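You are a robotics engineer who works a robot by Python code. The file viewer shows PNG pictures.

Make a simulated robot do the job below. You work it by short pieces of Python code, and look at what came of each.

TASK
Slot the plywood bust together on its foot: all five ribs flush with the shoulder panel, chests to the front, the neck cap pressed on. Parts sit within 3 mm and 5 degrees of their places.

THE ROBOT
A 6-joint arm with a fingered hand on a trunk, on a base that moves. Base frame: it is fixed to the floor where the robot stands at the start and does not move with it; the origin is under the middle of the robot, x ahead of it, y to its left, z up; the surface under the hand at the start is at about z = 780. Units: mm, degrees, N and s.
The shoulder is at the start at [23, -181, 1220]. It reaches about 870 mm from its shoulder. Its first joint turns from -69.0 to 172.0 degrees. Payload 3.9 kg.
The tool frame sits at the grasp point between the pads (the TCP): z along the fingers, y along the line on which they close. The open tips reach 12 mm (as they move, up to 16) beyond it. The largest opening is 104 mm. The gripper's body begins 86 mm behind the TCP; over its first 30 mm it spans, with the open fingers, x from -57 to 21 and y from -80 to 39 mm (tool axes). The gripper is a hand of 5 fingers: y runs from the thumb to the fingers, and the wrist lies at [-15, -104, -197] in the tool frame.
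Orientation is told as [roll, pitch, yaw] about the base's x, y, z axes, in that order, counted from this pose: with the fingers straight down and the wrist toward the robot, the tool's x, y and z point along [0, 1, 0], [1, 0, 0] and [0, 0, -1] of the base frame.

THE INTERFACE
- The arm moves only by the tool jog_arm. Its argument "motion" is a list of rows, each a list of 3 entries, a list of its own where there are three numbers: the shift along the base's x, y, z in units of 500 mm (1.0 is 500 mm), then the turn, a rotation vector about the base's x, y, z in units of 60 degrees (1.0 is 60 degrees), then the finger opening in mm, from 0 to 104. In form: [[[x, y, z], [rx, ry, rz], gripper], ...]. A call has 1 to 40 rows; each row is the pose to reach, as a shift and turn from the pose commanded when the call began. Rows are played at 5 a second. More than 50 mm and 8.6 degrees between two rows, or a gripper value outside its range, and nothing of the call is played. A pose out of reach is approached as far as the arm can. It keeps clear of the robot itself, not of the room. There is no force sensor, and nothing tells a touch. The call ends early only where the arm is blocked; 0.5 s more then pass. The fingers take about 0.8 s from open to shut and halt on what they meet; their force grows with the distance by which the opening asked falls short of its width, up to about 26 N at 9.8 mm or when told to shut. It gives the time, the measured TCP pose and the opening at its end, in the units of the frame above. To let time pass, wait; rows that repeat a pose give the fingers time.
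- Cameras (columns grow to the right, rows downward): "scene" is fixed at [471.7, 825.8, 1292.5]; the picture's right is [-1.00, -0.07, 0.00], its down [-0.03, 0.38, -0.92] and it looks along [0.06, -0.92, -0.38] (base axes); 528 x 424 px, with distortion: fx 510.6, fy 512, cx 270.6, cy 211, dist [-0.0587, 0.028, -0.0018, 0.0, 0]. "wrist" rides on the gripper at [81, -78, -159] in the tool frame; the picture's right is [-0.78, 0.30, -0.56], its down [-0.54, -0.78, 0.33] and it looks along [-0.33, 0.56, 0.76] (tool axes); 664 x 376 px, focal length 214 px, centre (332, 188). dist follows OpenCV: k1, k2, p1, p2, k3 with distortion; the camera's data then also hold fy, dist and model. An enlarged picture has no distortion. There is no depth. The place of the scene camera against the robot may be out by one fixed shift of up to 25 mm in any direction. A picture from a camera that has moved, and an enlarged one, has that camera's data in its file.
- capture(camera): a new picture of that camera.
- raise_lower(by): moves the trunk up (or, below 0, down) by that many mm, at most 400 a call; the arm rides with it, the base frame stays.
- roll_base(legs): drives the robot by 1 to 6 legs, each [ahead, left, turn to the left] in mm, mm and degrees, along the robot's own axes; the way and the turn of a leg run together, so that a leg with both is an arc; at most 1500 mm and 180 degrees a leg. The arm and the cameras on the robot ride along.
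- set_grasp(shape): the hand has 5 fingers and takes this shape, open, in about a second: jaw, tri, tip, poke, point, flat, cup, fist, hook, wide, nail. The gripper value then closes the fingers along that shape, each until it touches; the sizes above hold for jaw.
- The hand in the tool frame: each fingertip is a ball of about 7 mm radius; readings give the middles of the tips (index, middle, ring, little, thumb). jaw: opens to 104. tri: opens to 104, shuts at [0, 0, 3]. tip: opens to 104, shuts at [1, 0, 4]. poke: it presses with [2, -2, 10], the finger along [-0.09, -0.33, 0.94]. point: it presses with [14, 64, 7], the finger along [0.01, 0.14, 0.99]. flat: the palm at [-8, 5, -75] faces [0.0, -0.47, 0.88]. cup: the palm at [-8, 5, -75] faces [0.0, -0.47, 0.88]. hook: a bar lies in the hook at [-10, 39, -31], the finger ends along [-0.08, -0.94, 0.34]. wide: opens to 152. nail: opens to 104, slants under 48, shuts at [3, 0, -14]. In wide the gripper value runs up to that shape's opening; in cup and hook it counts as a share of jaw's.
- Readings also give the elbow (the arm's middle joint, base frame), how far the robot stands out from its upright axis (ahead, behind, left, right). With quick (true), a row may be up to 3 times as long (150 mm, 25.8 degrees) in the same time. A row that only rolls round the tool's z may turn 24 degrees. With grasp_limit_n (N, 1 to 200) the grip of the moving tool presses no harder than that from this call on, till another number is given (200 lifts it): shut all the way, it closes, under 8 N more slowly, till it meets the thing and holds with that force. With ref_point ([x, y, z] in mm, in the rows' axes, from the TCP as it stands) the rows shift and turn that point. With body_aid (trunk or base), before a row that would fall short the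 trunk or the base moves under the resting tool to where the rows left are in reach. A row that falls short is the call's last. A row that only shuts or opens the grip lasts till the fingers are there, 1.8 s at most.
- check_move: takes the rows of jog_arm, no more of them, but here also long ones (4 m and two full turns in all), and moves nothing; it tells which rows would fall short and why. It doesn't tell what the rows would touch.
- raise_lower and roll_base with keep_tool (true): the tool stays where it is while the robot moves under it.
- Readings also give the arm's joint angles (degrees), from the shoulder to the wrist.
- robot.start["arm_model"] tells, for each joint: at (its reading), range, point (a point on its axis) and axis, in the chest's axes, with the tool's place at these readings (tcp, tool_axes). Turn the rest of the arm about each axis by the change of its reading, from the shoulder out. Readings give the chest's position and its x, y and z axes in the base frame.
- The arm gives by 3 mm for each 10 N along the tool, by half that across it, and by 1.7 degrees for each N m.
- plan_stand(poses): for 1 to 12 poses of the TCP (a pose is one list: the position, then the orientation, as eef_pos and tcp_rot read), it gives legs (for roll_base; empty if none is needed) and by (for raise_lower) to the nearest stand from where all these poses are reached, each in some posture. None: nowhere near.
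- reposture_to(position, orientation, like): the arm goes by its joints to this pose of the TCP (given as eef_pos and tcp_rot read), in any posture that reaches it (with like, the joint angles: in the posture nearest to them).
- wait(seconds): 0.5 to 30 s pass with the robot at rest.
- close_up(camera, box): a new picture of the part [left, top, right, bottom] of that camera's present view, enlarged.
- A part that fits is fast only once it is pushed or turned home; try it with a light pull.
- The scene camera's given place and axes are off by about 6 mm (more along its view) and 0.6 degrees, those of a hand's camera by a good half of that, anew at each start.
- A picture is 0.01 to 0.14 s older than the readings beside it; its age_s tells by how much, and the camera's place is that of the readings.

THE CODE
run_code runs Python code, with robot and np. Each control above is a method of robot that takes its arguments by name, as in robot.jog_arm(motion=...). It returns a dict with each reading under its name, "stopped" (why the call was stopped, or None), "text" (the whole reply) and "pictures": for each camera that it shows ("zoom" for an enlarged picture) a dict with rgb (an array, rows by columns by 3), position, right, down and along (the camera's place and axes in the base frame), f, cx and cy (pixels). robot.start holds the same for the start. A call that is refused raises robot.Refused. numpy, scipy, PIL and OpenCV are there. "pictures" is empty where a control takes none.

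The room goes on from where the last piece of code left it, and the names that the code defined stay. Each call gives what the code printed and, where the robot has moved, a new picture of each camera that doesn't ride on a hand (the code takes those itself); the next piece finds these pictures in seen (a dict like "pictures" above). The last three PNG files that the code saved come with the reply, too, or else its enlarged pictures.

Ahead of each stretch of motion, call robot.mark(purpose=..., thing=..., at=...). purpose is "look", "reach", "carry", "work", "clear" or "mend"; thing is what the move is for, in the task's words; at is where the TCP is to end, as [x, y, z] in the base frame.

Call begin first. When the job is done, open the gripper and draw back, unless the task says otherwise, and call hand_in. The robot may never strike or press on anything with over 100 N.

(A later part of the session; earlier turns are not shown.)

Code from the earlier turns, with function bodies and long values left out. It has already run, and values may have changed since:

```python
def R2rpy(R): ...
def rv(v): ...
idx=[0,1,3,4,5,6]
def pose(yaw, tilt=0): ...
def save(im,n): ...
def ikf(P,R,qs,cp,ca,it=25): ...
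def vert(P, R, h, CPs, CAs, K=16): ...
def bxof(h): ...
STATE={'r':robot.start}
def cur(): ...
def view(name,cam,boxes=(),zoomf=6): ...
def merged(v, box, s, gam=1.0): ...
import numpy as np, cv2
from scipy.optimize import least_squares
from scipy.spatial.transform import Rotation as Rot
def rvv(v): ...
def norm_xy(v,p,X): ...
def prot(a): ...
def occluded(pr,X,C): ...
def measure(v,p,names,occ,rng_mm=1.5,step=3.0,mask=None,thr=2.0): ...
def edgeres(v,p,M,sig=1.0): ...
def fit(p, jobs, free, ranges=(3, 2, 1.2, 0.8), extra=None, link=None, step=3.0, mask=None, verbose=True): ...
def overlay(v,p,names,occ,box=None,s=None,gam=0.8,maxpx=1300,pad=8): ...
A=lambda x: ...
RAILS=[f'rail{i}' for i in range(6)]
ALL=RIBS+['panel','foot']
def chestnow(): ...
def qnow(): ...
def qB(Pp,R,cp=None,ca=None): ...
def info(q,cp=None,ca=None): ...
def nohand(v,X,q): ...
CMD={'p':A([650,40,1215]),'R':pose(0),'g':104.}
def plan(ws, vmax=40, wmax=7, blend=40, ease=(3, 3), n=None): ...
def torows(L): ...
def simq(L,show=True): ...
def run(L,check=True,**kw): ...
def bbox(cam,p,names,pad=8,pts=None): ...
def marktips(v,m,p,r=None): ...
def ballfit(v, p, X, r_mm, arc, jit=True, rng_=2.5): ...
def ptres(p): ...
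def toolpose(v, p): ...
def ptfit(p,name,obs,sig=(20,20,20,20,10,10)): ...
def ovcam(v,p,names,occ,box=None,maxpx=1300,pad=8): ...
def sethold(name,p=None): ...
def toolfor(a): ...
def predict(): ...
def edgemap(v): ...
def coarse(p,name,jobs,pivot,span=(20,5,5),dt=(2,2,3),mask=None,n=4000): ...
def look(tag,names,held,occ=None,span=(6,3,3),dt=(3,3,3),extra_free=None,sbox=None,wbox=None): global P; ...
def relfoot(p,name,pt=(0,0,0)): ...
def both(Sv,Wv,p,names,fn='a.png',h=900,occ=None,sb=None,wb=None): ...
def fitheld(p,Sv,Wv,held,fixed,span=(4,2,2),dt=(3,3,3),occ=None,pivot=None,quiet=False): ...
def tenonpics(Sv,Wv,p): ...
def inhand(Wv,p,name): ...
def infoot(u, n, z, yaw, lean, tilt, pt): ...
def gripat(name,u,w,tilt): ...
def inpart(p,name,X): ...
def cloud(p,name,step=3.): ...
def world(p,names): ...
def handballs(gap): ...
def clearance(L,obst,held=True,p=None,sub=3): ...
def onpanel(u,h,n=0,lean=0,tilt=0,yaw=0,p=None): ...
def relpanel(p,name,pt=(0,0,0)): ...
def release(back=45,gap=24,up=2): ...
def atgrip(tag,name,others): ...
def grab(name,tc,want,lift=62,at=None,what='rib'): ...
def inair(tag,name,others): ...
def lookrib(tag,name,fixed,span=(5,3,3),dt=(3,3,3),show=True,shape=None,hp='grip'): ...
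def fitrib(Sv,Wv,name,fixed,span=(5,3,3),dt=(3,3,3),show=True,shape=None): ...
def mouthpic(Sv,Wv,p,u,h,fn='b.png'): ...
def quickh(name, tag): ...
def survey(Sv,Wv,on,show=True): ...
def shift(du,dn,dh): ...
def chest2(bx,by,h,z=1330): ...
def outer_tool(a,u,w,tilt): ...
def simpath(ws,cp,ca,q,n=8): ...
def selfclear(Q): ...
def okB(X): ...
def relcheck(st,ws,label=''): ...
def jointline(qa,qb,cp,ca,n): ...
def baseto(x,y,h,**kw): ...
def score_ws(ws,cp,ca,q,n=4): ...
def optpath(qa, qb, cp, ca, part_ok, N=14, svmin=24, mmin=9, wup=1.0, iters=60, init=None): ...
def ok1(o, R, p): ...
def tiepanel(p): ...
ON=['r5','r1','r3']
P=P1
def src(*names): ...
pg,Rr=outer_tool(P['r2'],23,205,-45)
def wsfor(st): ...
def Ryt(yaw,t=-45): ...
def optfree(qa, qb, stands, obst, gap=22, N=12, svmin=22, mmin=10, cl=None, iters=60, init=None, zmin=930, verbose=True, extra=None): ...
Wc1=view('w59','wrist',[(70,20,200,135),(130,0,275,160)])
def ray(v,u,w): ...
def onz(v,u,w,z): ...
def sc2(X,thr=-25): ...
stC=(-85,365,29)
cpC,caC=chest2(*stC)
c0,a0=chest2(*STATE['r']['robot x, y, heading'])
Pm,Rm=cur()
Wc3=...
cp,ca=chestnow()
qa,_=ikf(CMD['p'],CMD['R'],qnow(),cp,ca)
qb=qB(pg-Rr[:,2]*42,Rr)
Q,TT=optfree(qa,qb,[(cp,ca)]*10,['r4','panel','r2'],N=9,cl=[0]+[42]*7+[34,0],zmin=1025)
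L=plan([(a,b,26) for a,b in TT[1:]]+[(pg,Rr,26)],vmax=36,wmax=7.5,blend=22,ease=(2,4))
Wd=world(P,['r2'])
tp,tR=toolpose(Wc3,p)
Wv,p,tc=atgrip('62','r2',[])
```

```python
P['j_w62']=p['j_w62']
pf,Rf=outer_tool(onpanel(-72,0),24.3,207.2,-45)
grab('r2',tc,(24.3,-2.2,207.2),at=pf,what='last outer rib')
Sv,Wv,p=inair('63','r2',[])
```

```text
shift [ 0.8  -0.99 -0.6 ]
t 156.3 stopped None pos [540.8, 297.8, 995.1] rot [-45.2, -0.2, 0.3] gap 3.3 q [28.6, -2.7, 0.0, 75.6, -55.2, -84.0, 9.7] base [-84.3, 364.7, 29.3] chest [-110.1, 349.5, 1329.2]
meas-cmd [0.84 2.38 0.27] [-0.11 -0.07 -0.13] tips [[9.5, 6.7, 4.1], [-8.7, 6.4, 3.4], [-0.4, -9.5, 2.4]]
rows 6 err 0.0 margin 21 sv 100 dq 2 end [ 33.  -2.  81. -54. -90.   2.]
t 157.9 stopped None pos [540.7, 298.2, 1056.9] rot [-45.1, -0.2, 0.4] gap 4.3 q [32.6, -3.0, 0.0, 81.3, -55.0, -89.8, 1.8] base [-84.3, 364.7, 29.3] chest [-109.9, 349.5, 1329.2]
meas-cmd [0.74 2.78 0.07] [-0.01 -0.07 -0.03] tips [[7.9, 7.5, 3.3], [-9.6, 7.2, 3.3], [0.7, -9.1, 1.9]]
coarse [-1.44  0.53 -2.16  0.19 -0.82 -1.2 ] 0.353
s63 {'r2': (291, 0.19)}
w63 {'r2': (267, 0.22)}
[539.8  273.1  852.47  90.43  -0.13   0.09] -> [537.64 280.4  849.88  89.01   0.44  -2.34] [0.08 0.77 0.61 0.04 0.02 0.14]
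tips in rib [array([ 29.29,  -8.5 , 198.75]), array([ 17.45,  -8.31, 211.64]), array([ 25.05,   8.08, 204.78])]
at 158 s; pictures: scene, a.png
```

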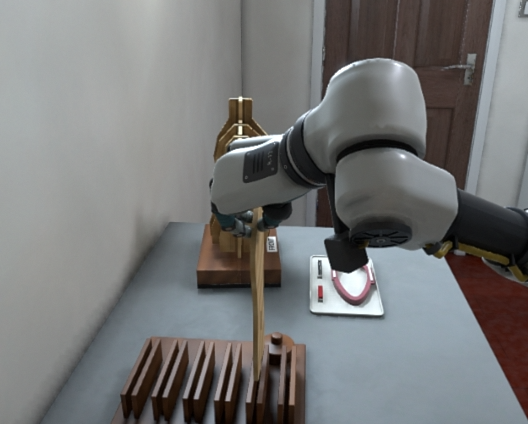

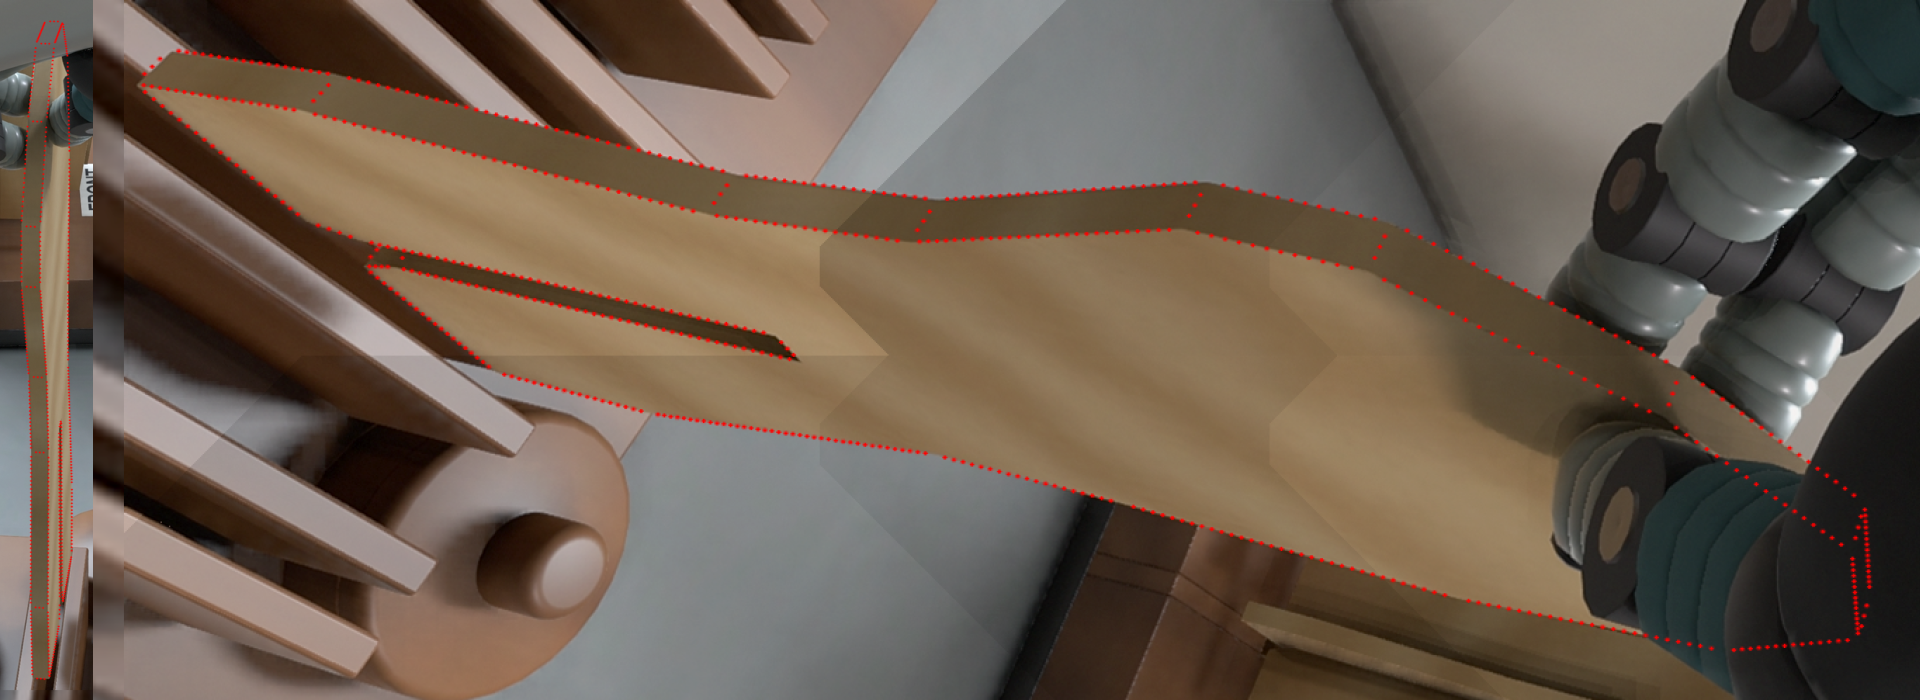

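```python
P['r2']=p['r2']; P['j_w63']=p['j_w63']; sethold('r2')
pf,Rf=toolfor(onpanel(-72,0)); print(pf,R2rpy(Rf))
sts=[(x,y,h) for x in (-15,-30,-45,-60,-80,-100) for y in range(100,320,20) for h in range(-6,32,3) if x<=bxof(h)-12]
CC=[chest2(*s) for s in sts]; CPs=A([c[0] for c in CC]); CAs=A([c[1] for c in CC])
res={}
for nm,(a,hh) in dict(ins=(pf,250),hi=(pf,305),ret=(pf-Rf[:,2]*35,20)).items():
    X=vert(a,Rf,hh,CPs,CAs); S=np.where((X[3]<0)&(X[0][...,1]<95)&(X[0][...,5]<0),X[2],-1); j=S.argmax(1); i=np.arange(len(S)); res[nm]=(S[i,j],X[0][i,j],X[1][i,j])
sc=np.minimum(np.minimum(res['ins'][0],res['hi'][0]+3),res['ret'][0]+2)
for i in np.argsort(-sc)[:25]: print(sts[i],[round(res[k][0][i]) for k in res],res['hi'][1][i][idx].round(0),res['hi'][2][i][idx].round(0))
print()
sc=np.minimum(res['ins'][0],res['ret'][0]+2)
for i in np.argsort(-sc)[:12]: print(sts[i],[round(res[k][0][i]) for k in res],res['ins'][1][i][idx].round(0),res['ins'][2][i][idx].round(0))
```

```text
[ 598.8  -201.45 1048.16] [-48.58  -0.35  98.4 ]
(-45, 100, 15) [24, 17, 22] [  17.   56.   86.   96.  -61. -109.] [ 62.  53.  84.  85. -98. -84.]
(-60, 100, 18) [21, 18, 18] [  15.   60.   84.  100.  -58. -111.] [ 62.  57.  82.  86. -97. -86.]
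(-45, 120, 15) [23, 16, 21] [  17.   58.   83.   99.  -62. -112.] [ 63.  55.  81.  86. -99. -87.]
(-60, 120, 18) [20, 17, 16] [  15.   62.   80.  104.  -60. -114.] [ 63.  58.  79.  87. -98. -88.]
(-100, 100, 21) [23, 15, 21] [  22.   58.   74.   98.  -63. -115.] [  69.   54.   71.   78. -100.  -92.]
(-80, 100, 18) [25, 15, 24] [  22.   55.   78.   95.  -64. -112.] [  67.   52.   76.   80. -100.  -89.]
(-60, 100, 15) [24, 15, 26] [  22.   53.   82.   93.  -65. -110.] [  65.   50.   80.   81. -100.  -87.]
(-60, 140, 18) [19, 15, 16] [  16.   63.   77.  106.  -62. -118.] [  65.   59.   75.   87. -100.  -91.]
(-45, 140, 15) [22, 15, 20] [  18.   59.   79.  102.  -64. -116.] [  65.   56.   78.   86. -100.  -90.]
(-80, 120, 18) [23, 14, 22] [  23.   57.   74.   98.  -65. -116.] [  68.   53.   72.   80. -101.  -92.]
(-60, 120, 15) [23, 14, 25] [  23.   54.   79.   95.  -66. -113.] [  67.   51.   76.   82. -101.  -90.]
(-100, 120, 21) [21, 14, 20] [  23.   59.   70.  100.  -65. -118.] [  71.   55.   67.   78. -101.  -95.]
(-45, 100, 12) [22, 14, 29] [  23.   49.   84.   89.  -68. -109.] [  66.   47.   82.   81. -101.  -86.]
(-80, 100, -6) [17, 14, 27] [  59.   15.   45.   62.  -82. -129.] [  91.   14.   39.   56.  -98. -110.]
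(-100, 100, 3) [17, 15, 31] [  53.   25.   51.   68.  -80. -125.] [  87.   24.   46.   58. -100. -107.]
(-80, 100, 21) [19, 18, 15] [  14.   63.   80.  104.  -57. -113.] [ 63.  59.  78.  85. -97. -88.]
(-60, 160, 18) [18, 14, 16] [  18.   63.   72.  108.  -64. -121.] [  67.   59.   71.   86. -101.  -95.]
(-100, 100, 18) [21, 13, 27] [  29.   51.   71.   91.  -68. -115.] [  72.   48.   68.   74. -102.  -94.]
(-100, 100, 6) [16, 13, 33] [  49.   30.   56.   72.  -79. -122.] [  84.   28.   52.   61. -102. -104.]
(-80, 100, 15) [21, 13, 29] [  28.   49.   76.   89.  -69. -113.] [  70.   46.   73.   76. -102.  -91.]
(-45, 120, 12) [22, 13, 28] [  24.   51.   81.   92.  -69. -112.] [  67.   48.   79.   81. -102.  -89.]
(-45, 160, 15) [21, 13, 19] [  20.   60.   75.  104.  -66. -119.] [  67.   56.   73.   86. -102.  -93.]
(-80, 120, -3) [16, 14, 28] [  57.   20.   46.   66.  -82. -129.] [  90.   19.   40.   57. -100. -111.]
(-100, 120, 6) [16, 13, 30] [  51.   31.   51.   73.  -80. -126.] [  87.   29.   46.   60. -102. -108.]
(-80, 100, -3) [16, 14, 28] [  55.   19.   51.   65.  -82. -126.] [  87.   18.   47.   58. -101. -107.]

(-80, 100, 18) [25, 15, 24] [  22.   55.   78.   95.  -64. -112.] [ 54.  57.  81.  87. -90. -91.]
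(-45, 100, 15) [24, 17, 22] [  17.   56.   86.   96.  -61. -109.] [ 49.  59.  89.  91. -88. -87.]
(-60, 100, 15) [24, 15, 26] [  22.   53.   82.   93.  -65. -110.] [ 53.  55.  85.  87. -91. -89.]
(-80, 120, 18) [23, 14, 22] [  23.   57.   74.   98.  -65. -116.] [ 55.  58.  77.  88. -92. -94.]
(-60, 120, 15) [23, 14, 25] [  23.   54.   79.   95.  -66. -113.] [ 54.  56.  81.  88. -92. -92.]
(-100, 100, 21) [23, 15, 21] [  22.   58.   74.   98.  -63. -115.] [ 55.  59.  77.  87. -90. -93.]
(-45, 120, 15) [23, 16, 21] [  17.   58.   83.   99.  -62. -112.] [ 50.  60.  86.  93. -89. -89.]
(-45, 100, 12) [22, 14, 29] [  23.   49.   84.   89.  -68. -109.] [ 54.  51.  87.  85. -93. -88.]
(-80, 140, 18) [22, 13, 21] [  24.   58.   70.  100.  -67. -119.] [ 57.  59.  74.  88. -93. -97.]
(-60, 140, 15) [22, 13, 23] [  24.   56.   75.   98.  -68. -117.] [ 56.  57.  78.  89. -93. -94.]
(-45, 140, 15) [22, 15, 20] [  18.   59.   79.  102.  -64. -116.] [ 51.  61.  82.  94. -90. -92.]
(-45, 120, 12) [22, 13, 28] [  24.   51.   81.   92.  -69. -112.] [ 55.  52.  84.  87. -93. -90.]
at 158 s; pictures: none, as the robot has not moved
```

```python
Sc=view('s64','scene',[(250,322,310,380),(220,88,262,130)])
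a=merged(Sc,(250,322,310,382),12,.6)['rgb']; b=merged(Sc,(210,80,270,140),12,.7)['rgb']
save(np.hstack([a[:718,:718],b[:718,:718]]),'a.png')
Wc4=view('w64','wrist',[bbox('wrist',P,[],5,pts=[[520+a,190+b,z] for a in (-42,42) for b in (-42,42) for z in (790,860)])]); Wc4['hp']='grip'
bb=bbox('wrist',P,[],5,pts=[[520+a,190+b,z] for a in (-42,42) for b in (-42,42) for z in (790,860)]); print(bb)
save(merged(Wc4,bb,9,.6)['rgb'],'b.png')
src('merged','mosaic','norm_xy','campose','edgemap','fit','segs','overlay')
```

```text
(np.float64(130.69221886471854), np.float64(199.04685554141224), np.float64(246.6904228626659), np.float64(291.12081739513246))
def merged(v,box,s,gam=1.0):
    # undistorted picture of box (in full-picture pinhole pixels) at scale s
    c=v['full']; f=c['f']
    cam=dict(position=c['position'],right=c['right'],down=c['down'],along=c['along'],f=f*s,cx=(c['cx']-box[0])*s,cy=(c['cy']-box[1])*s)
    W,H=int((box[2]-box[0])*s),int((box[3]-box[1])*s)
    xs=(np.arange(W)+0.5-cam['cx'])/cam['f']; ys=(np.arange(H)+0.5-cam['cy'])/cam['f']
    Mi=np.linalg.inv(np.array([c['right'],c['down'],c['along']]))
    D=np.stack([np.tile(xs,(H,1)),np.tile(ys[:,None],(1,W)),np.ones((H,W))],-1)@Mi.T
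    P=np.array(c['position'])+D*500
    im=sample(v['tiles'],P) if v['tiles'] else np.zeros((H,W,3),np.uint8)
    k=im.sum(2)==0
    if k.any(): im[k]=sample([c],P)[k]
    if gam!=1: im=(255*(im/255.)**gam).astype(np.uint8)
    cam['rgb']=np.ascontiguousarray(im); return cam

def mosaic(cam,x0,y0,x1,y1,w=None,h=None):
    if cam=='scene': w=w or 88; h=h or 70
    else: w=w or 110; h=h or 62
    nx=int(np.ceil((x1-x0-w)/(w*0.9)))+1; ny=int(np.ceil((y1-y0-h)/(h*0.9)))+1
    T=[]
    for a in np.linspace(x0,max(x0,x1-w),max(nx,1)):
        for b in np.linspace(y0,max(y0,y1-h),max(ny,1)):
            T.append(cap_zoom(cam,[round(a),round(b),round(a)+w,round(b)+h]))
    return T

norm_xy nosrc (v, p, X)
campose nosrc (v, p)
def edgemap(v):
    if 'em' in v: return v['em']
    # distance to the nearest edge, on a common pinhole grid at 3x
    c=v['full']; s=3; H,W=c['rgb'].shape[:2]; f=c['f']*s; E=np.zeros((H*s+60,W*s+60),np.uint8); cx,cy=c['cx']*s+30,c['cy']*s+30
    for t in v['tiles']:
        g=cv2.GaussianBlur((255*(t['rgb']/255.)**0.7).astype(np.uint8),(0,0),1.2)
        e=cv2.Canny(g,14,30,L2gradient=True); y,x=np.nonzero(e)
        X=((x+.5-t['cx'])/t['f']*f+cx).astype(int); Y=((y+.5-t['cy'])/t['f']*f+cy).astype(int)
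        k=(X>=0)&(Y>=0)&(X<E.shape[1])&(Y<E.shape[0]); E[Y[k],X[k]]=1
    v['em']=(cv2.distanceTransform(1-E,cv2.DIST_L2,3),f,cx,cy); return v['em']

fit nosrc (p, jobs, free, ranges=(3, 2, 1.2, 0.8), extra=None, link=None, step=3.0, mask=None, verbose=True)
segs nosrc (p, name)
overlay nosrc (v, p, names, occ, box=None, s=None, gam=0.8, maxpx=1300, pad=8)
at 158 s; pictures: a.png, b.png
```

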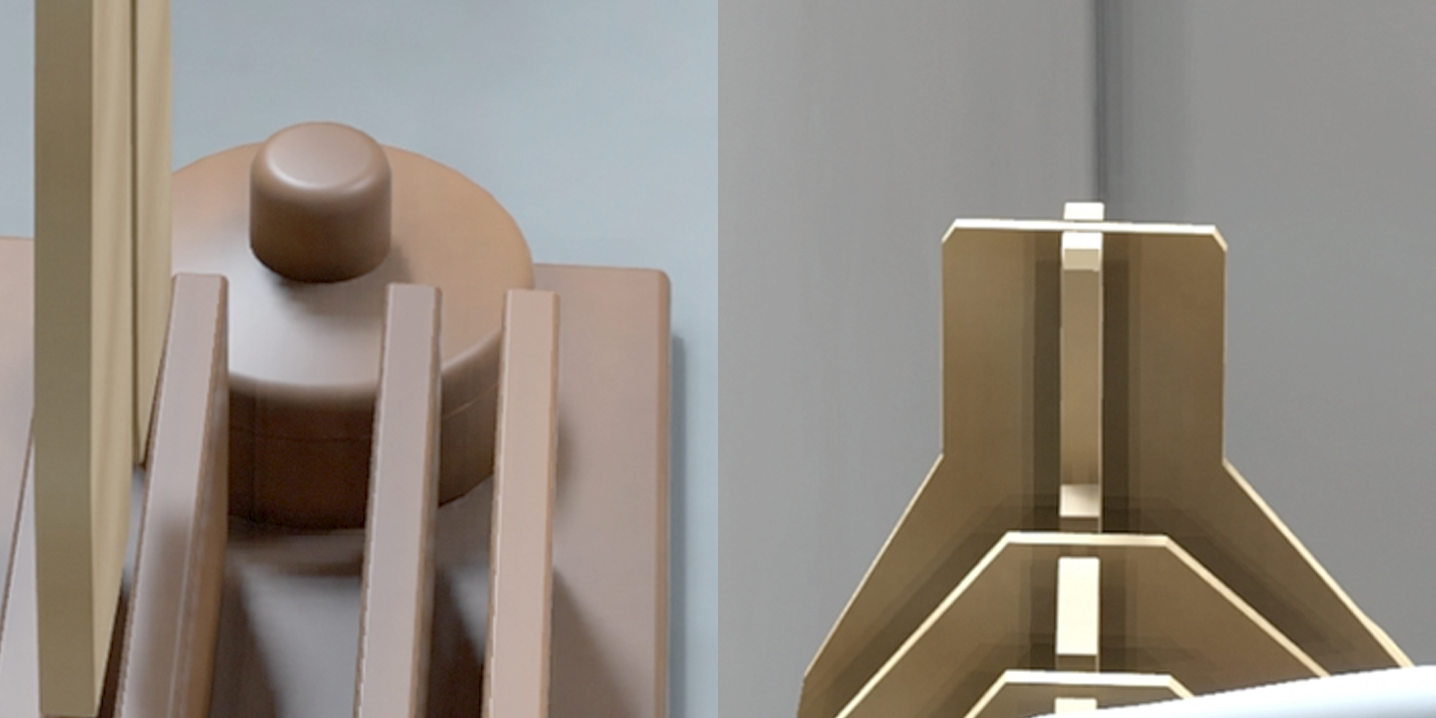

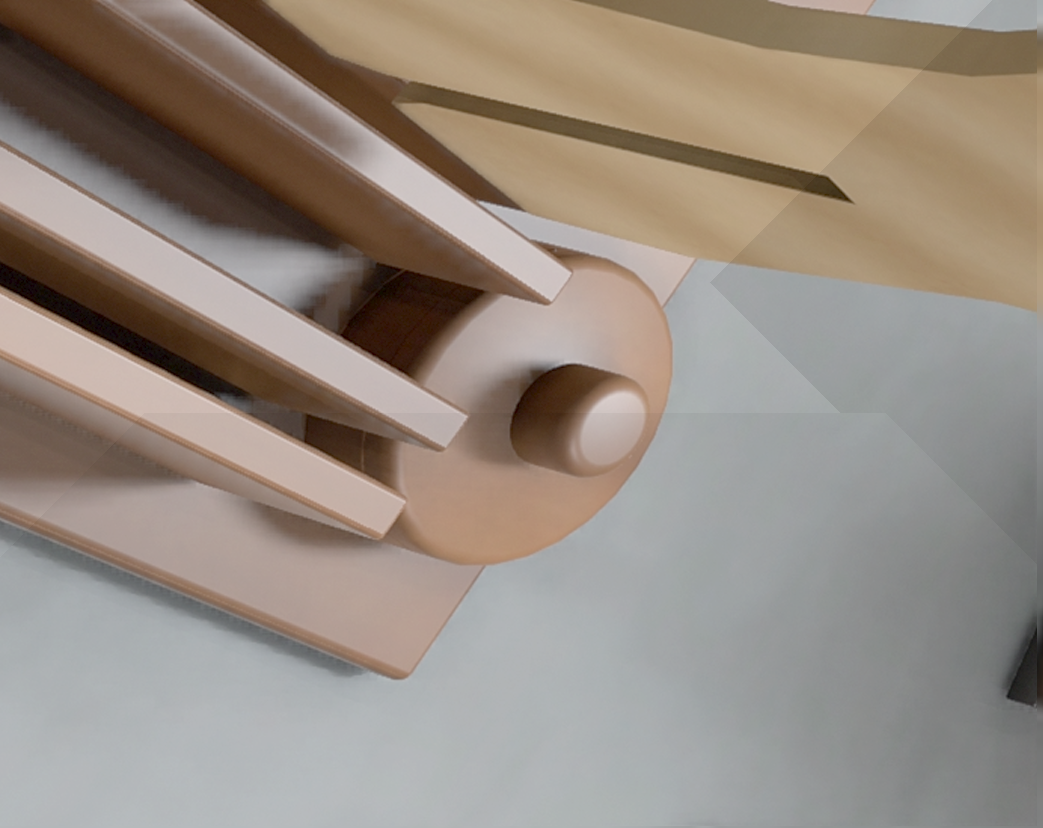

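```python
from scipy.spatial import ConvexHull
from scipy.ndimage import map_coordinates, gaussian_filter
def cappts(a,d):
    # a: pose of the rim's middle; d: R,H,rk,hk,fillet
    Rr_,H,rk,hk,f=d; th=np.linspace(0,2*np.pi,96,endpoint=False); ph=np.linspace(0,np.pi/2,6); out=[]
    for r,z0,z1 in ((Rr_,0,H),(rk,H,H+hk)):
        prof=[(r,z0)]+[(r-f+f*np.cos(t),z1-f+f*np.sin(t)) for t in ph]
        X=np.concatenate([np.c_[rr*np.cos(th),rr*np.sin(th),np.full(len(th),z)] for rr,z in prof]); out.append(X@prot(a).T+a[:3])
    return out
def caphull(v,p,name='cap'): return [norm_xy(v,p,X) for X in cappts(p[name],p['capd'])]
def capimg(v,p,s=8,pad=8,gam=.65):
    c=v['full']; uv=np.concatenate(caphull(v,p))*c['f']+[c['cx'],c['cy']]
    return merged(v,(uv[:,0].min()-pad,uv[:,1].min()-pad,uv[:,0].max()+pad,uv[:,1].max()+pad),s,gam)
def capsamples(v,p,m,step=6):
    out=[]
    for k,q in enumerate(caphull(v,p)):
        uv=q*m['f']+[m['cx'],m['cy']]; h=ConvexHull(uv).vertices
        for i,j in zip(h,np.roll(h,-1)):
            e=uv[j]-uv[i]; l=np.linalg.norm(e)
            if l<1e-6: continue
            for t in (np.arange(max(1,int(l/step)))+.5)/max(1,int(l/step)): out.append((k,i,j,t,e[1]/l,-e[0]/l))
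    return A(out)
def capuv(v,p,m,S_):
    H=np.stack(caphull(v,p))*m['f']+[m['cx'],m['cy']]; k,i,j=S_[:,:3].astype(int).T; return H[k,i]*(1-S_[:,3:4])+H[k,j]*S_[:,3:4]
def capfit(p,views,free,ranges=(3,2,1.2,.7),keep=None,extra=None,s=8,verbose=True):
    p=dict(p); keys=list(free); x0=np.concatenate([A(p[k],) for k in keys]).astype(float); sg=np.concatenate([A(free[k]) for k in keys]).astype(float); on=sg>0
    def unp(x):
        y=x0.copy(); y[on]=x0[on]+x*sg[on]; q=dict(p); o=0
        for k in keys: q[k]=y[o:o+len(p[k])]; o+=len(p[k])
        return q
    x=np.zeros(on.sum()); M=[capimg(v,p,s,10) for v in views]; G=[gaussian_filter(m['rgb'].astype(float),(1.3,1.3,0)) for m in M]
    for rg in ranges:
        q=unp(x); obs=[]
        for v,m,g in zip(views,M,G):
            S_=capsamples(v,q,m); uv=capuv(v,q,m,S_); n=S_[:,4:6]; ts=np.arange(-rg*s,rg*s+.1,.5)
            pts=uv[:,None]+n[:,None]*ts[None,:,None]
            val=np.stack([map_coordinates(g[...,c],[pts[...,1]-.5,pts[...,0]-.5],order=1,mode='nearest') for c in range(3)],-1)
            gr=np.linalg.norm(np.gradient(val,axis=1),axis=2)*2; j=(gr*np.exp(-.5*(ts/(rg*s*.8))**2)).argmax(1); ok=(gr[np.arange(len(j)),j]>2.5)&(j>0)&(j<len(ts)-1)
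            if keep is not None: ok&=keep(v,q,m,S_,uv)
            obs.append((v,m,S_[ok],pts[np.arange(len(j)),j][ok]))
        def res(x):
            q=unp(x); r=[((capuv(v,q,m,S_)-t)*S_[:,4:6]).sum(1)/s/.6 for v,m,S_,t in obs]
            r=np.concatenate(r); r=np.sign(r)*np.sqrt(.25*np.log1p((r/.5)**2))
            return np.r_[r,x,extra(q) if extra else []]
        sol=least_squares(res,x); x=sol.x
    q=unp(x); ims=[]
    for v,m,S_,t in obs:
        r=((capuv(v,q,m,S_)-t)*S_[:,4:6]).sum(1)/s
        if verbose: print(v['name'],len(r),'median',np.median(np.abs(r)).round(2))
        im=m['rgb'].copy()
        for u in capuv(v,q,m,capsamples(v,q,m,9))[::2]: cv2.circle(im,(int(u[0]),int(u[1])),1,(255,0,0),-1)
        ims.append(cv2.resize(im,None,fx=520/im.shape[0],fy=520/im.shape[0]))
    sd=np.zeros(len(x0)); sd[on]=np.sqrt(np.diag(np.linalg.inv(sol.jac.T@sol.jac)))*sg[on]
    return q,sd,np.hstack(ims)
P['j_w64']=P['j_w63'].copy(); P['j_w59']=P['j_w61'].copy()
p=dict(P); p['cap']=A([524,183,790,0,0,0.]); p['capd']=A([29.5,26,9,16,2.5])
# first by the knob's top
def pixn(m,u,w): return A([(u-m['cx'])/m['f'],(w-m['cy'])/m['f']])
ms=merged(Sc,(250,322,310,382),12); mw=merged(Wc4,bb,9); m1=merged(Wc1,(80,50,190,135),9)
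obs=[(Sc,pixn(ms,320,158)),(Wc4,pixn(mw,611,426)),(Wc1,pixn(m1,516,402))]
s_=least_squares(lambda X:np.concatenate([(norm_xy(v,P,X)-t)*v['full']['f'] for v,t in obs]),[524,183,830]); print(s_.x,s_.fun)
p['cap'][:2]=s_.x[:2]; p['capd'][3]=s_.x[2]-790-26
q,sd,im=capfit(p,[Sc,Wc4,Wc1,Wc3],{'cap':[3,3,.7,0,0,0],'capd':[2,3,1,3,1],'j_w64':[1,1,1,.1,.1,.1],'j_w59':[2,2,2,.2,.2,.2],'j_w61':[1,1,1,.1,.1,.1]})
print(q['cap'],q['capd'],sd[:11],q['j_w64'],q['j_w59'],q['j_w61']); save(im,'a.png')
```

```text
[520.74 183.59 825.48] [-0.05 -0.02  0.02 -0.05 -0.06 -0.02]
s64 209 median 0.1
w64 217 median 0.13
w59 264 median 0.08
w61 271 median 0.12
[520.57 182.9  789.79   0.     0.     0.  ] [27.26 22.53  8.79 14.49  5.46] [0.11 0.65 0.51 0.   0.   0.   0.09 0.3  0.07 0.27 0.44] [-0.19  0.29  0.61 -0.03 -0.2  -0.04] [ 0.56  4.24 -0.61 -0.1  -0.29 -0.  ] [ 0.18  3.9   1.81 -0.04 -0.27 -0.01]
at 158 s; pictures: none, as the robot has not moved
```

View a.png

```text
The path a.png is not an absolute path, it should start with `/`. Maybe you meant /a.png?
```

```python
save(np.vstack([im[:,:im.shape[1]//2],im[:,im.shape[1]//2:2*(im.shape[1]//2)]]),'c.png')
import os; print(os.getcwd())
```

```text
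/workdir/runs/start0
at 158 s; pictures: c.png
```

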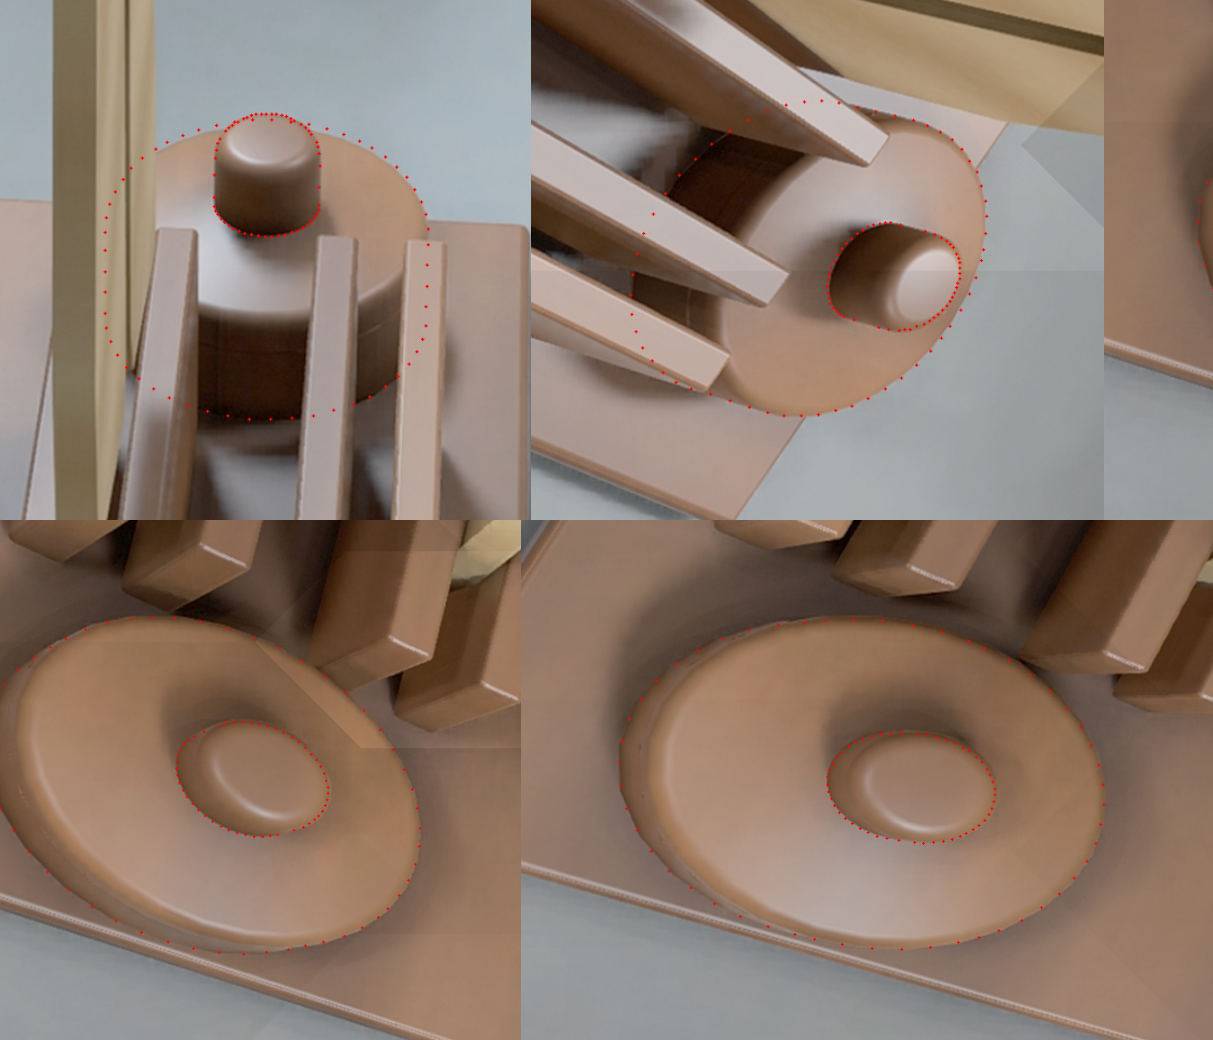

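```python
P['cap']=q['cap']; P['capd']=q['capd']
neck=P['panel'][:3]+prot(P['panel'])@[0,0,280]; print(neck)
sts=[(x,y,h) for x in (-45,-60,-80) for y in (100,130,160,190,220) for h in (9,12,15,18,21,24) if x<=bxof(h)-12]
CC=[chest2(*s) for s in sts]; CPs=A([c[0] for c in CC]); CAs=A([c[1] for c in CC]); i=np.arange(len(sts))
def best(X,thr=-25):
    sc=selfclear(X[0].reshape(-1,7)).reshape(X[2].shape)
    S=np.where((X[3]<0)&(X[0][...,1]<100)&(X[0][...,5]<0)&(sc>thr),X[2],-1); j=S.argmax(1); return S[i,j],X[0][i,j]
far=np.minimum(best(vert(pf,Rf,250,CPs,CAs))[0],best(vert(pf-Rf[:,2]*35,Rf,20,CPs,CAs))[0]+2)
yaws=range(-60,151,15)
pk={y:best(vert([520.6,183,822],pose(y),60,CPs,CAs)) for y in yaws}
pl={y:best(vert(neck+[0,0,5],pose(y),55,CPs,CAs)) for y in yaws}
print(list(yaws))
for k in np.argsort(-far)[:30]: print(sts[k],round(far[k]),'pick',[int(pk[y][0][k]) for y in yaws],'place',[int(pl[y][0][k]) for y in yaws])
```

```text
[ 612.01 -127.63 1122.28]
[-60, -45, -30, -15, 0, 15, 30, 45, 60, 75, 90, 105, 120, 135, 150]
(-80, 100, 18) 25 pick [-1, 2, 2, 3, -1, -1, -1, 13, 16, 19, -1, -1, -1, -1, -1] place [8, 11, 12, 14, 15, 16, 16, 13, 10, 7, -1, -1, -1, -1, -1]
(-45, 100, 15) 24 pick [-1, -1, -1, -1, -1, -1, -1, -1, 11, 14, 16, -1, -1, -1, -1] place [4, 7, 8, 9, 10, 12, 12, 10, 6, 1, -1, -1, -1, -1, -1]
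(-60, 100, 15) 24 pick [-1, -1, -1, -1, -1, -1, -1, -1, 12, 15, 9, -1, -1, -1, -1] place [7, 9, 11, 12, 13, 13, 13, 11, 8, 4, -1, -1, -1, -1, -1]
(-80, 130, 18) 23 pick [-1, 4, 4, -1, -1, -1, -1, 16, 20, 22, 5, -1, -1, -1, -1] place [9, 11, 13, 14, 16, 17, 17, 14, 10, 0, -1, -1, -1, -1, -1]
(-60, 130, 15) 23 pick [0, 0, -1, -1, -1, -1, -1, -1, 15, 18, 16, -1, -1, -1, -1] place [7, 10, 11, 12, 14, 15, 14, 12, 8, 4, -1, -1, -1, -1, -1]
(-45, 130, 15) 22 pick [-1, -1, -1, -1, -1, -1, -1, -1, -1, 17, 19, -1, -1, -1, -1] place [5, 7, 8, 10, 12, 13, 13, 11, 7, 1, -1, -1, -1, -1, -1]
(-45, 100, 12) 22 pick [-1, -1, -1, -1, -1, -1, -1, -1, 8, 11, 13, -1, -1, -1, -1] place [6, 9, 10, 11, 11, 12, 12, 10, 6, 2, -1, -1, -1, -1, -1]
(-45, 160, 15) 21 pick [1, -1, -1, -1, -1, -1, -1, -1, 18, 21, 22, 10, -1, -1, -1] place [5, 7, 9, 11, 13, 15, 15, 12, 7, 2, -1, -1, -1, -1, -1]
(-45, 130, 12) 21 pick [-1, -1, -1, -1, -1, -1, -1, -1, 12, 14, 16, -1, -1, -1, -1] place [7, 9, 10, 11, 12, 13, 13, 10, 6, 3, -1, -1, -1, -1, -1]
(-80, 100, 15) 21 pick [-1, -1, 0, 0, -1, -1, 7, 10, 13, 16, -1, -1, -1, -1, -1] place [11, 13, 14, 15, 16, 16, 16, 14, 11, 0, -1, -1, -1, -1, -1]
(-60, 160, 15) 20 pick [2, 2, -1, -1, -1, -1, -1, -1, 19, 21, 20, -1, -1, -1, -1] place [8, 10, 12, 13, 15, 16, 16, 13, 8, 5, -1, -1, -1, -1, -1]
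(-60, 100, 12) 20 pick [-1, -1, -1, -1, -1, -1, -1, 6, 9, 12, -1, -1, -1, -1, -1] place [9, 11, 13, 14, 14, 14, 13, 11, 8, 6, -1, -1, -1, -1, -1]
(-80, 160, 18) 20 pick [6, 6, -1, -1, -1, -1, -1, 20, 23, 25, 13, -1, -1, -1, -1] place [10, 12, 14, 16, 17, 18, 18, 14, 10, -1, -1, -1, -1, -1, -1]
(-45, 190, 15) 20 pick [3, -1, -1, -1, -1, -1, -1, -1, 22, 24, 23, 14, -1, -1, -1] place [6, 8, 10, 13, 15, 17, 16, 12, 7, 4, -1, -1, -1, -1, -1]
(-60, 100, 18) 20 pick [-1, 0, 0, -1, -1, -1, -1, -1, 15, 18, 18, -1, -1, -1, -1] place [5, 7, 9, 10, 12, 13, 14, 12, 8, 3, 2, -1, -1, -1, -1]
(-80, 130, 15) 19 pick [-1, 1, 2, -1, -1, -1, -1, 13, 17, 19, -1, -1, -1, -1, -1] place [11, 13, 15, 16, 17, 17, 16, 14, 11, -1, -1, -1, -1, -1, -1]
(-45, 160, 12) 19 pick [-1, -1, -1, -1, -1, -1, -1, -1, 15, 18, 19, -1, -1, -1, -1] place [8, 10, 11, 12, 14, 14, 14, 11, 7, 4, -1, -1, -1, -1, -1]
(-60, 130, 12) 19 pick [-1, -1, -1, -1, -1, -1, -1, -1, 12, 15, 5, -1, -1, -1, -1] place [10, 12, 13, 14, 15, 15, 14, 12, 9, 7, -1, -1, -1, -1, -1]
(-45, 100, 9) 19 pick [-1, -1, -1, -1, -1, -1, -1, -1, 5, 8, -1, -1, -1, -1, -1] place [9, 11, 12, 13, 13, 13, 12, 10, 7, 4, -1, -1, -1, -1, -1]
(-80, 100, 12) 18 pick [-1, -1, -1, -1, -1, 1, 4, 8, 11, 3, -1, -1, -1, -1, -1] place [13, 15, 17, 17, 18, 17, 16, 14, 12, -1, -1, -1, -1, -1, -1]
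(-60, 130, 18) 18 pick [2, 2, -1, -1, -1, -1, -1, -1, 19, 21, 22, -1, -1, -1, -1] place [5, 7, 9, 11, 13, 15, 15, 13, 8, 3, -1, -1, -1, -1, -1]
(-45, 130, 9) 18 pick [-1, -1, -1, -1, -1, -1, -1, -1, 9, 11, 12, -1, -1, -1, -1] place [9, 11, 13, 13, 13, 14, 13, 11, 7, 5, -1, -1, -1, -1, -1]
(-60, 160, 18) 18 pick [4, 4, -1, -1, -1, -1, -1, -1, 22, 25, 25, -1, -1, -1, -1] place [6, 8, 10, 12, 15, 17, 17, 13, 8, 3, -1, -1, -1, -1, -1]
(-60, 190, 18) 18 pick [7, -1, -1, -1, -1, -1, -1, 23, 26, 28, 24, 9, -1, -1, -1] place [7, 9, 11, 14, 17, 19, 18, 14, 8, -1, -1, -1, -1, -1, -1]
(-60, 100, 9) 17 pick [-1, -1, -1, -1, -1, -1, -1, 3, 7, 9, -1, -1, -1, -1, -1] place [11, 14, 15, 16, 15, 15, 14, 12, 10, 7, -1, -1, -1, -1, -1]
(-80, 160, 15) 17 pick [3, 3, 4, -1, -1, -1, -1, 17, 20, 22, -1, -1, -1, -1, -1] place [12, 14, 16, 17, 18, 18, 17, 15, 12, -1, -1, -1, -1, -1, -1]
(-60, 160, 12) 17 pick [0, 0, -1, -1, -1, -1, -1, -1, 16, 18, 13, -1, -1, -1, -1] place [10, 12, 14, 15, 16, 16, 15, 13, 9, -1, -1, -1, -1, -1, -1]
(-80, 130, 12) 17 pick [-1, -1, -1, 0, -1, -1, 7, 11, 14, 15, -1, -1, -1, -1, -1] place [14, 16, 17, 18, 18, 18, 17, 15, 13, -1, -1, -1, -1, -1, -1]
(-60, 190, 15) 17 pick [4, -1, -1, -1, -1, -1, -1, -1, 23, 25, 23, -1, -1, -1, -1] place [9, 11, 13, 15, 17, 18, 17, 13, 9, -1, -1, -1, -1, -1, -1]
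(-80, 100, 21) 17 pick [-1, 4, 4, -1, -1, -1, -1, 16, 19, 22, 9, -1, -1, -1, -1] place [6, 8, 10, 12, 14, 16, 16, 14, 9, 5, -1, -1, -1, -1, -1]
at 158 s; pictures: none, as the robot has not moved
```

```python
stF=(-60,165,15.5); cpF,caF=chest2(*stF); cp,ca=chestnow()
ph,Rh=toolfor(onpanel(-72,304)); 
X=vert(pf,Rf,304,cpF[None],caF[None]); S=np.where((X[3]<0)&(X[0][...,1]<95)&(X[0][...,5]<0),X[2],-1); qb,_=ikf(ph,Rh,X[1][0,S[0].argmax()],cpF,caF); print(info(qb,cpF,caF),ph)
qa,_=ikf(CMD['p'],CMD['R'],qnow(),cp,ca)
def ok2(o,R,p): return np.r_[np.maximum(850-o[:,2],0)*.5,np.maximum(o[:,0]-700,0)*.3]
T2=optpath(qa,qb,cp,ca,ok2,N=14,svmin=24,mmin=11)
L=plan([(a,b,0) for a,b in T2[1:]],vmax=40,wmax=7.5,blend=20,ease=(3,3)); o=simq(L)
clearance(L,['r4','r1','r3','panel']+RAILS)
print(robot.check_move(motion=torows(L))['text'][:200])
```

```text
[  69.   56.   70.   84. -103.  -96.] m12 sv46 elb[ 250. -221. 1293.] [ 592.74 -201.51 1352.1 ]
[ 33.  -2.  81. -54. -90.   2.] [538. 280. 850.  89.   0.  -2.] 107
[ 34.   1.  85. -47. -87.  -7.] [561. 268. 874.  97.   1.  -2.] 106
[ 35.   4.  89. -40. -85. -15.] [585. 257. 899. 105.   1.  -1.] 104
[ 36.   9.  92. -31. -84. -23.] [610. 247. 923. 112.   0.  -1.] 101
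[ 37.  13.  94. -21. -84. -29.] [632. 239. 947. 120.  -0.  -0.] 98
[ 39.  18.  96. -10. -83. -35.] [652. 233. 970. 128.  -0.  -0.] 94
[ 41.  24.  97.   1. -84. -40.] [668. 228. 994. 135.  -0.   0.] 89
[ 43.  29.  97.  13. -84. -45.] [ 681.  222. 1017.  143.   -0.    0.] 83
[ 46.  35.  96.  25. -84. -50.] [ 688.  216. 1039.  150.    0.    0.] 77
[ 49.  40.  94.  36. -85. -56.] [ 691.  210. 1060.  158.    1.   -0.] 72
[ 52.  44.  91.  47. -86. -63.] [ 690.  202. 1080.  166.    1.   -1.] 67
[ 56.  48.  87.  58. -89. -70.] [ 685.  194. 1097.  174.    2.   -1.] 62
[ 60.  51.  82.  67. -93. -78.] [ 677.  185. 1113. -178.    2.   -2.] 56
[ 65.  53.  76.  76. -98. -87.] [ 667.  178. 1128. -169.    1.   -1.] 51
[  69.   56.   70.   84. -103.  -96.] [ 659.  174. 1142. -159.    0.    1.] 46
rows 18 err 0.0 margin 12 sv 46 dq 12 end [  69.   56.   70.   84. -103.  -96.]
{('part', 'rail0'): (32.5, 0), ('part', 'rail1'): (20.3, 0), ('part', 'rail2'): (33.7, 0)}
every row is in reach
fingertips at the last pose, as now bent (base frame): [[630.0, 174.0, 1340.0], [641.0, 178.0, 1354.0], [608.0, 151.0, 1410.0], [611.0, 152.0, 1423.0], [640.0, 161.0, 1347.0]]
at 158 s; pictures: scene
```

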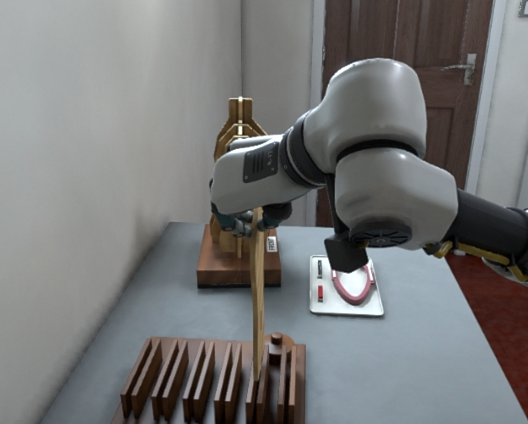

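```python
robot.mark(purpose='carry',thing='last outer rib',at=[float(x) for x in pf])
run(L,check=False); P['r2']=predict()
Sv=view('s65','scene',[bbox('scene',P,['r2'],12)],zoomf=4); p=dict(P)
print(bbox('scene',P,['r2'],12))
p=coarse(p,'r2',[(Sv,ALL+RAILS)],cur()[0],span=(3,3,8),dt=(3,1,4),n=2500)
p,sd=fit(p,[(Sv,['r2'],ALL+RAILS)],{'r2':[3,.5,3,1,.5,3]},ranges=(2,1)); print(P['r2'],p['r2'])
save(overlay(Sv,p,['r2'],ALL+RAILS,pad=25,maxpx=700),'a.png')
```

```text
t 162.5 stopped None pos [634.7, 167.8, 1348.1] rot [-48.4, -0.7, 111.8] gap 2.3 q [67.9, 55.6, 0.0, 72.4, 84.2, -102.2, -93.5] base [-84.3, 364.7, 29.3] chest [-107.6, 347.5, 1329.4]
meas-cmd [ 0.59  2.14 -0.14] [ 0.25  0.06 -0.22] tips [[9.5, 6.8, 3.9], [-8.4, 7.8, 2.8], [-1.1, -9.1, 4.0]]
(np.float64(127.94697745437139), np.float64(-82.28725671917982), np.float64(224.23652449608633), np.float64(136.645792494884))
coarse [ 1.27  0.37  1.49  4.83 -0.03  0.95] 0.533
s65 {'r2': (242, 0.35)}
[ 659.43  174.49 1142.47 -159.44    0.04    0.92] [ 668.79  175.84 1144.18 -159.92    1.03    1.66]
at 163 s; pictures: scene, a.png
```

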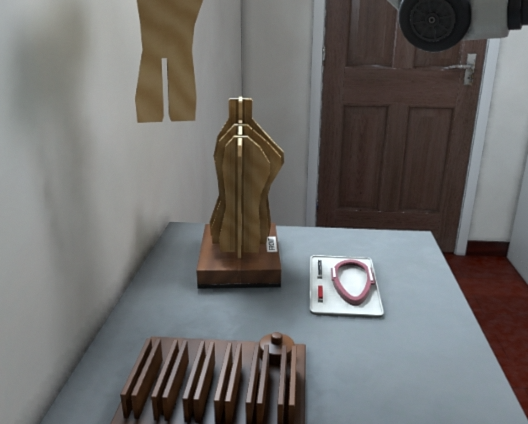

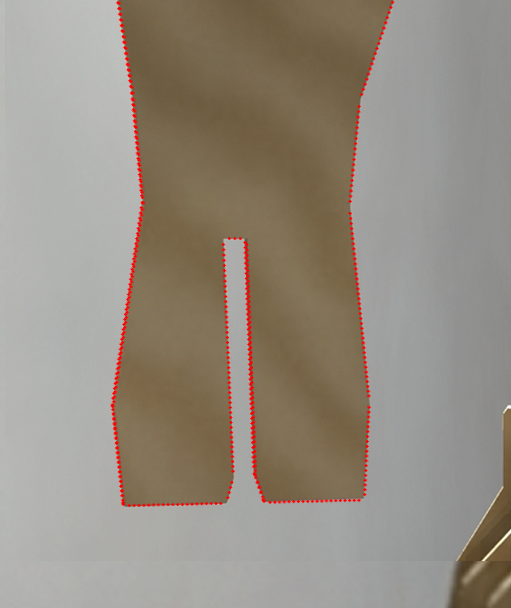

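```python
P['r2']=p['r2']; sethold('r2')
baseto(*stF)
Pm,Rm=cur(); CMD['p']=Pm-[0.1,1.0,0.4]
print('R diff',np.degrees(Rot.from_matrix(Rm@CMD['R'].T).as_rotvec()))
CMD['R']=rv([-.2,0,.15])@Rm
P['r2']=predict(); print(relpanel(P,'r2'))
Sv,Wv,p=lookrib('66','r2',['panel','foot']+ON,span=(6,8,4),dt=(4,3,3))
```

```text
leg [ -53.76 -194.36] -13.8
t 165.4 stopped None pos [588.6, -202.5, 1349.5] rot [-48.3, -0.6, 97.8] gap 2.3 q [68.2, 55.3, 0.0, 72.2, 83.9, -102.6, -93.5] base [-66.1, 166.7, 15.1] chest [-87.9, 149.9, 1329.9]
meas-cmd [ 7.06 -0.01  1.26] [ 0.15  0.08 -0.02]
R diff [ 0.15  0.08 -0.02]
[-75.61  -3.64 302.47  -0.92   0.97   0.43]
coarse [ 2.19  1.18 -0.59 -0.94  0.05 -1.6 ] 0.436
s66 {'r2': (214, 0.39), 'panel': (314, 0.52), 'foot': (165, 0.5), 'r5': (13, 0.19), 'r1': (310, 0.65), 'r3': (290, 0.35), 'r4': (321, 0.53)}
w66 {'r2': (266, 0.1), 'panel': (553, 0.18), 'foot': (183, 0.33), 'r5': (229, 0.47), 'r1': (147, 0.27), 'r3': (255, 0.32), 'r4': (118, 0.23)}
rel to panel [-78.17  -1.26 300.95   1.17   2.04   0.1 ] sd [0.07 0.26 0.1  0.06 0.05 0.04]
panel [ 0.28  0.94 20.79 -0.1  -1.08  0.07] jit [-0.8   1.51 -0.1   0.11 -0.25 -0.06]
tips in rib [array([ 32.1,  -9.7, 198.7]), array([ 20.7, -10. , 212.7]), array([ 24.9,   6.6, 205.7])]
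at 165 s; pictures: scene, a.png
```

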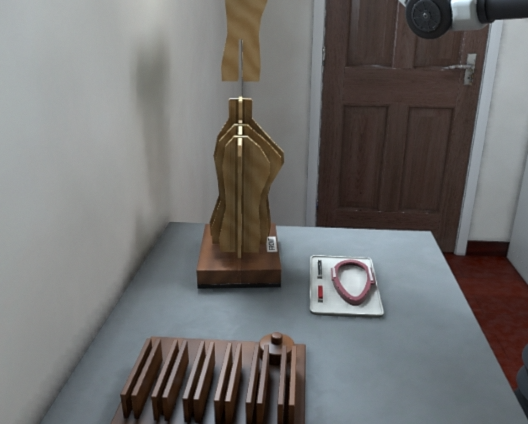

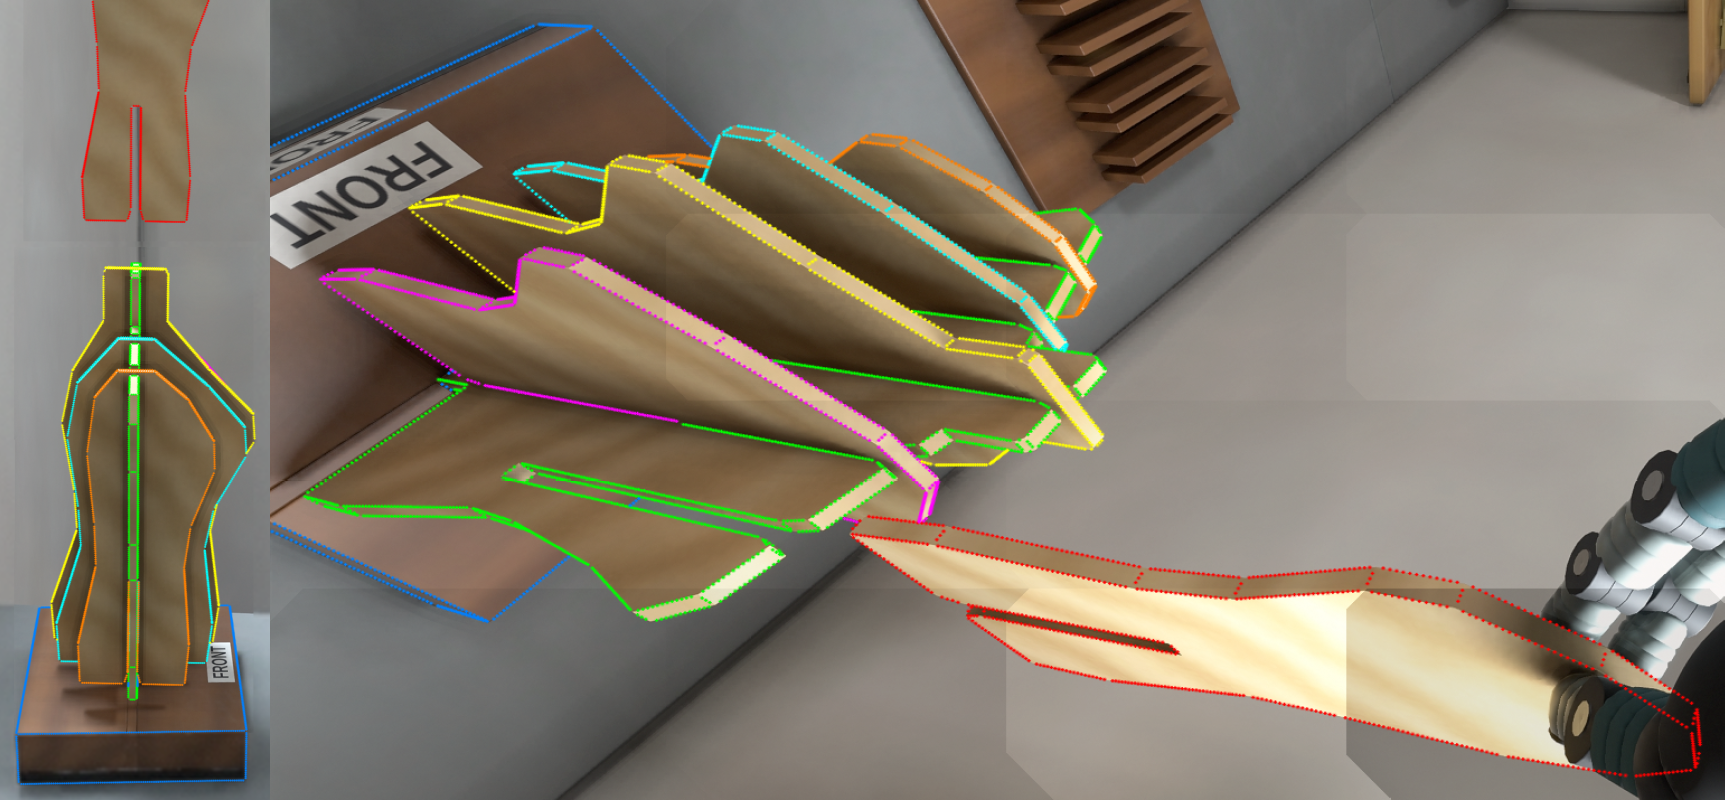

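```python
def adopt(p,name):
    P[name]=p[name].copy()
    for k in p:
        if k.startswith('j_'): P[k]=p[k]
    sethold(name)
p66=p
for n in ['panel']+ON: P[n]=p[n]
adopt(p,'r2')
for n in ON: print(n,relpanel(P,n))
a,b=toolfor(onpanel(-72,235)); a1,b1=toolfor(onpanel(-72,262))
L=plan([(a1,b1,0),(a,b,0)],vmax=20,wmax=2,blend=10,ease=(2,3))
clearance(L,['panel','r5','r3'])
run(L); P['r2']=predict()
Sv,Wv,p=lookrib('67','r2',['panel','foot']+ON,span=(4,5,3),dt=(3,3,3))
mouthpic(Sv,Wv,p,-72,230)
```

```text
r5 [-36.14  -0.39  -0.35  -2.05   0.03   0.12]
r1 [36.46 -0.62 -0.5  -0.19 -0.04  0.39]
r3 [ 0.38 -0.26 -0.29 -2.25 -0.    0.02]
r4 [72.56 -0.49 -0.2  -1.17 -0.05  0.56]
{('part', 'panel'): (8.0, 5), ('part', 'r5'): (29.6, 5)}
rows 6 err 0.0 margin 14 sv 45 dq 5 end [ 51.  62.  77.  95. -89. -96.]
t 167.0 stopped None pos [589.1, -203.5, 1283.3] rot [-48.2, -2.6, 96.7] gap 2.3 q [51.0, 62.4, 0.0, 78.1, 94.7, -88.9, -94.7] base [-66.1, 166.8, 15.1] chest [-88.1, 149.8, 1329.9]
meas-cmd [-0.02  0.48 -0.03] [ 0.14 -0.01 -0.12] tips [[9.5, 6.8, 3.9], [-8.4, 7.8, 2.8], [-1.1, -9.1, 4.0]]
coarse [ 0.11  0.45 -0.12 -0.26  1.22 -0.3 ] 0.185
s67 {'r2': (191, 0.27), 'panel': (314, 0.58), 'foot': (166, 0.48), 'r5': (11, 0.2), 'r1': (310, 0.65), 'r3': (290, 0.27), 'r4': (324, 0.5)}
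w67 {'r2': (267, 0.12), 'panel': (523, 0.21), 'foot': (207, 0.36), 'r5': (230, 0.3), 'r1': (154, 0.26), 'r3': (249, 0.28), 'r4': (137, 0.26)}
rel to panel [-72.4    0.7  234.76   0.03   0.45  -0.22] sd [0.07 0.21 0.11 0.05 0.05 0.04]
panel [ 0.25  0.92 20.78 -0.07 -1.08  0.03] jit [-0.14  2.85  0.34  0.19 -0.23 -0.1 ]
tips in rib [array([ 31.5,  -9.7, 199. ]), array([ 20.3,  -9.8, 213. ]), array([ 24.4,   6.7, 205.9])]
at 167 s; pictures: scene, a.png, b.png
```

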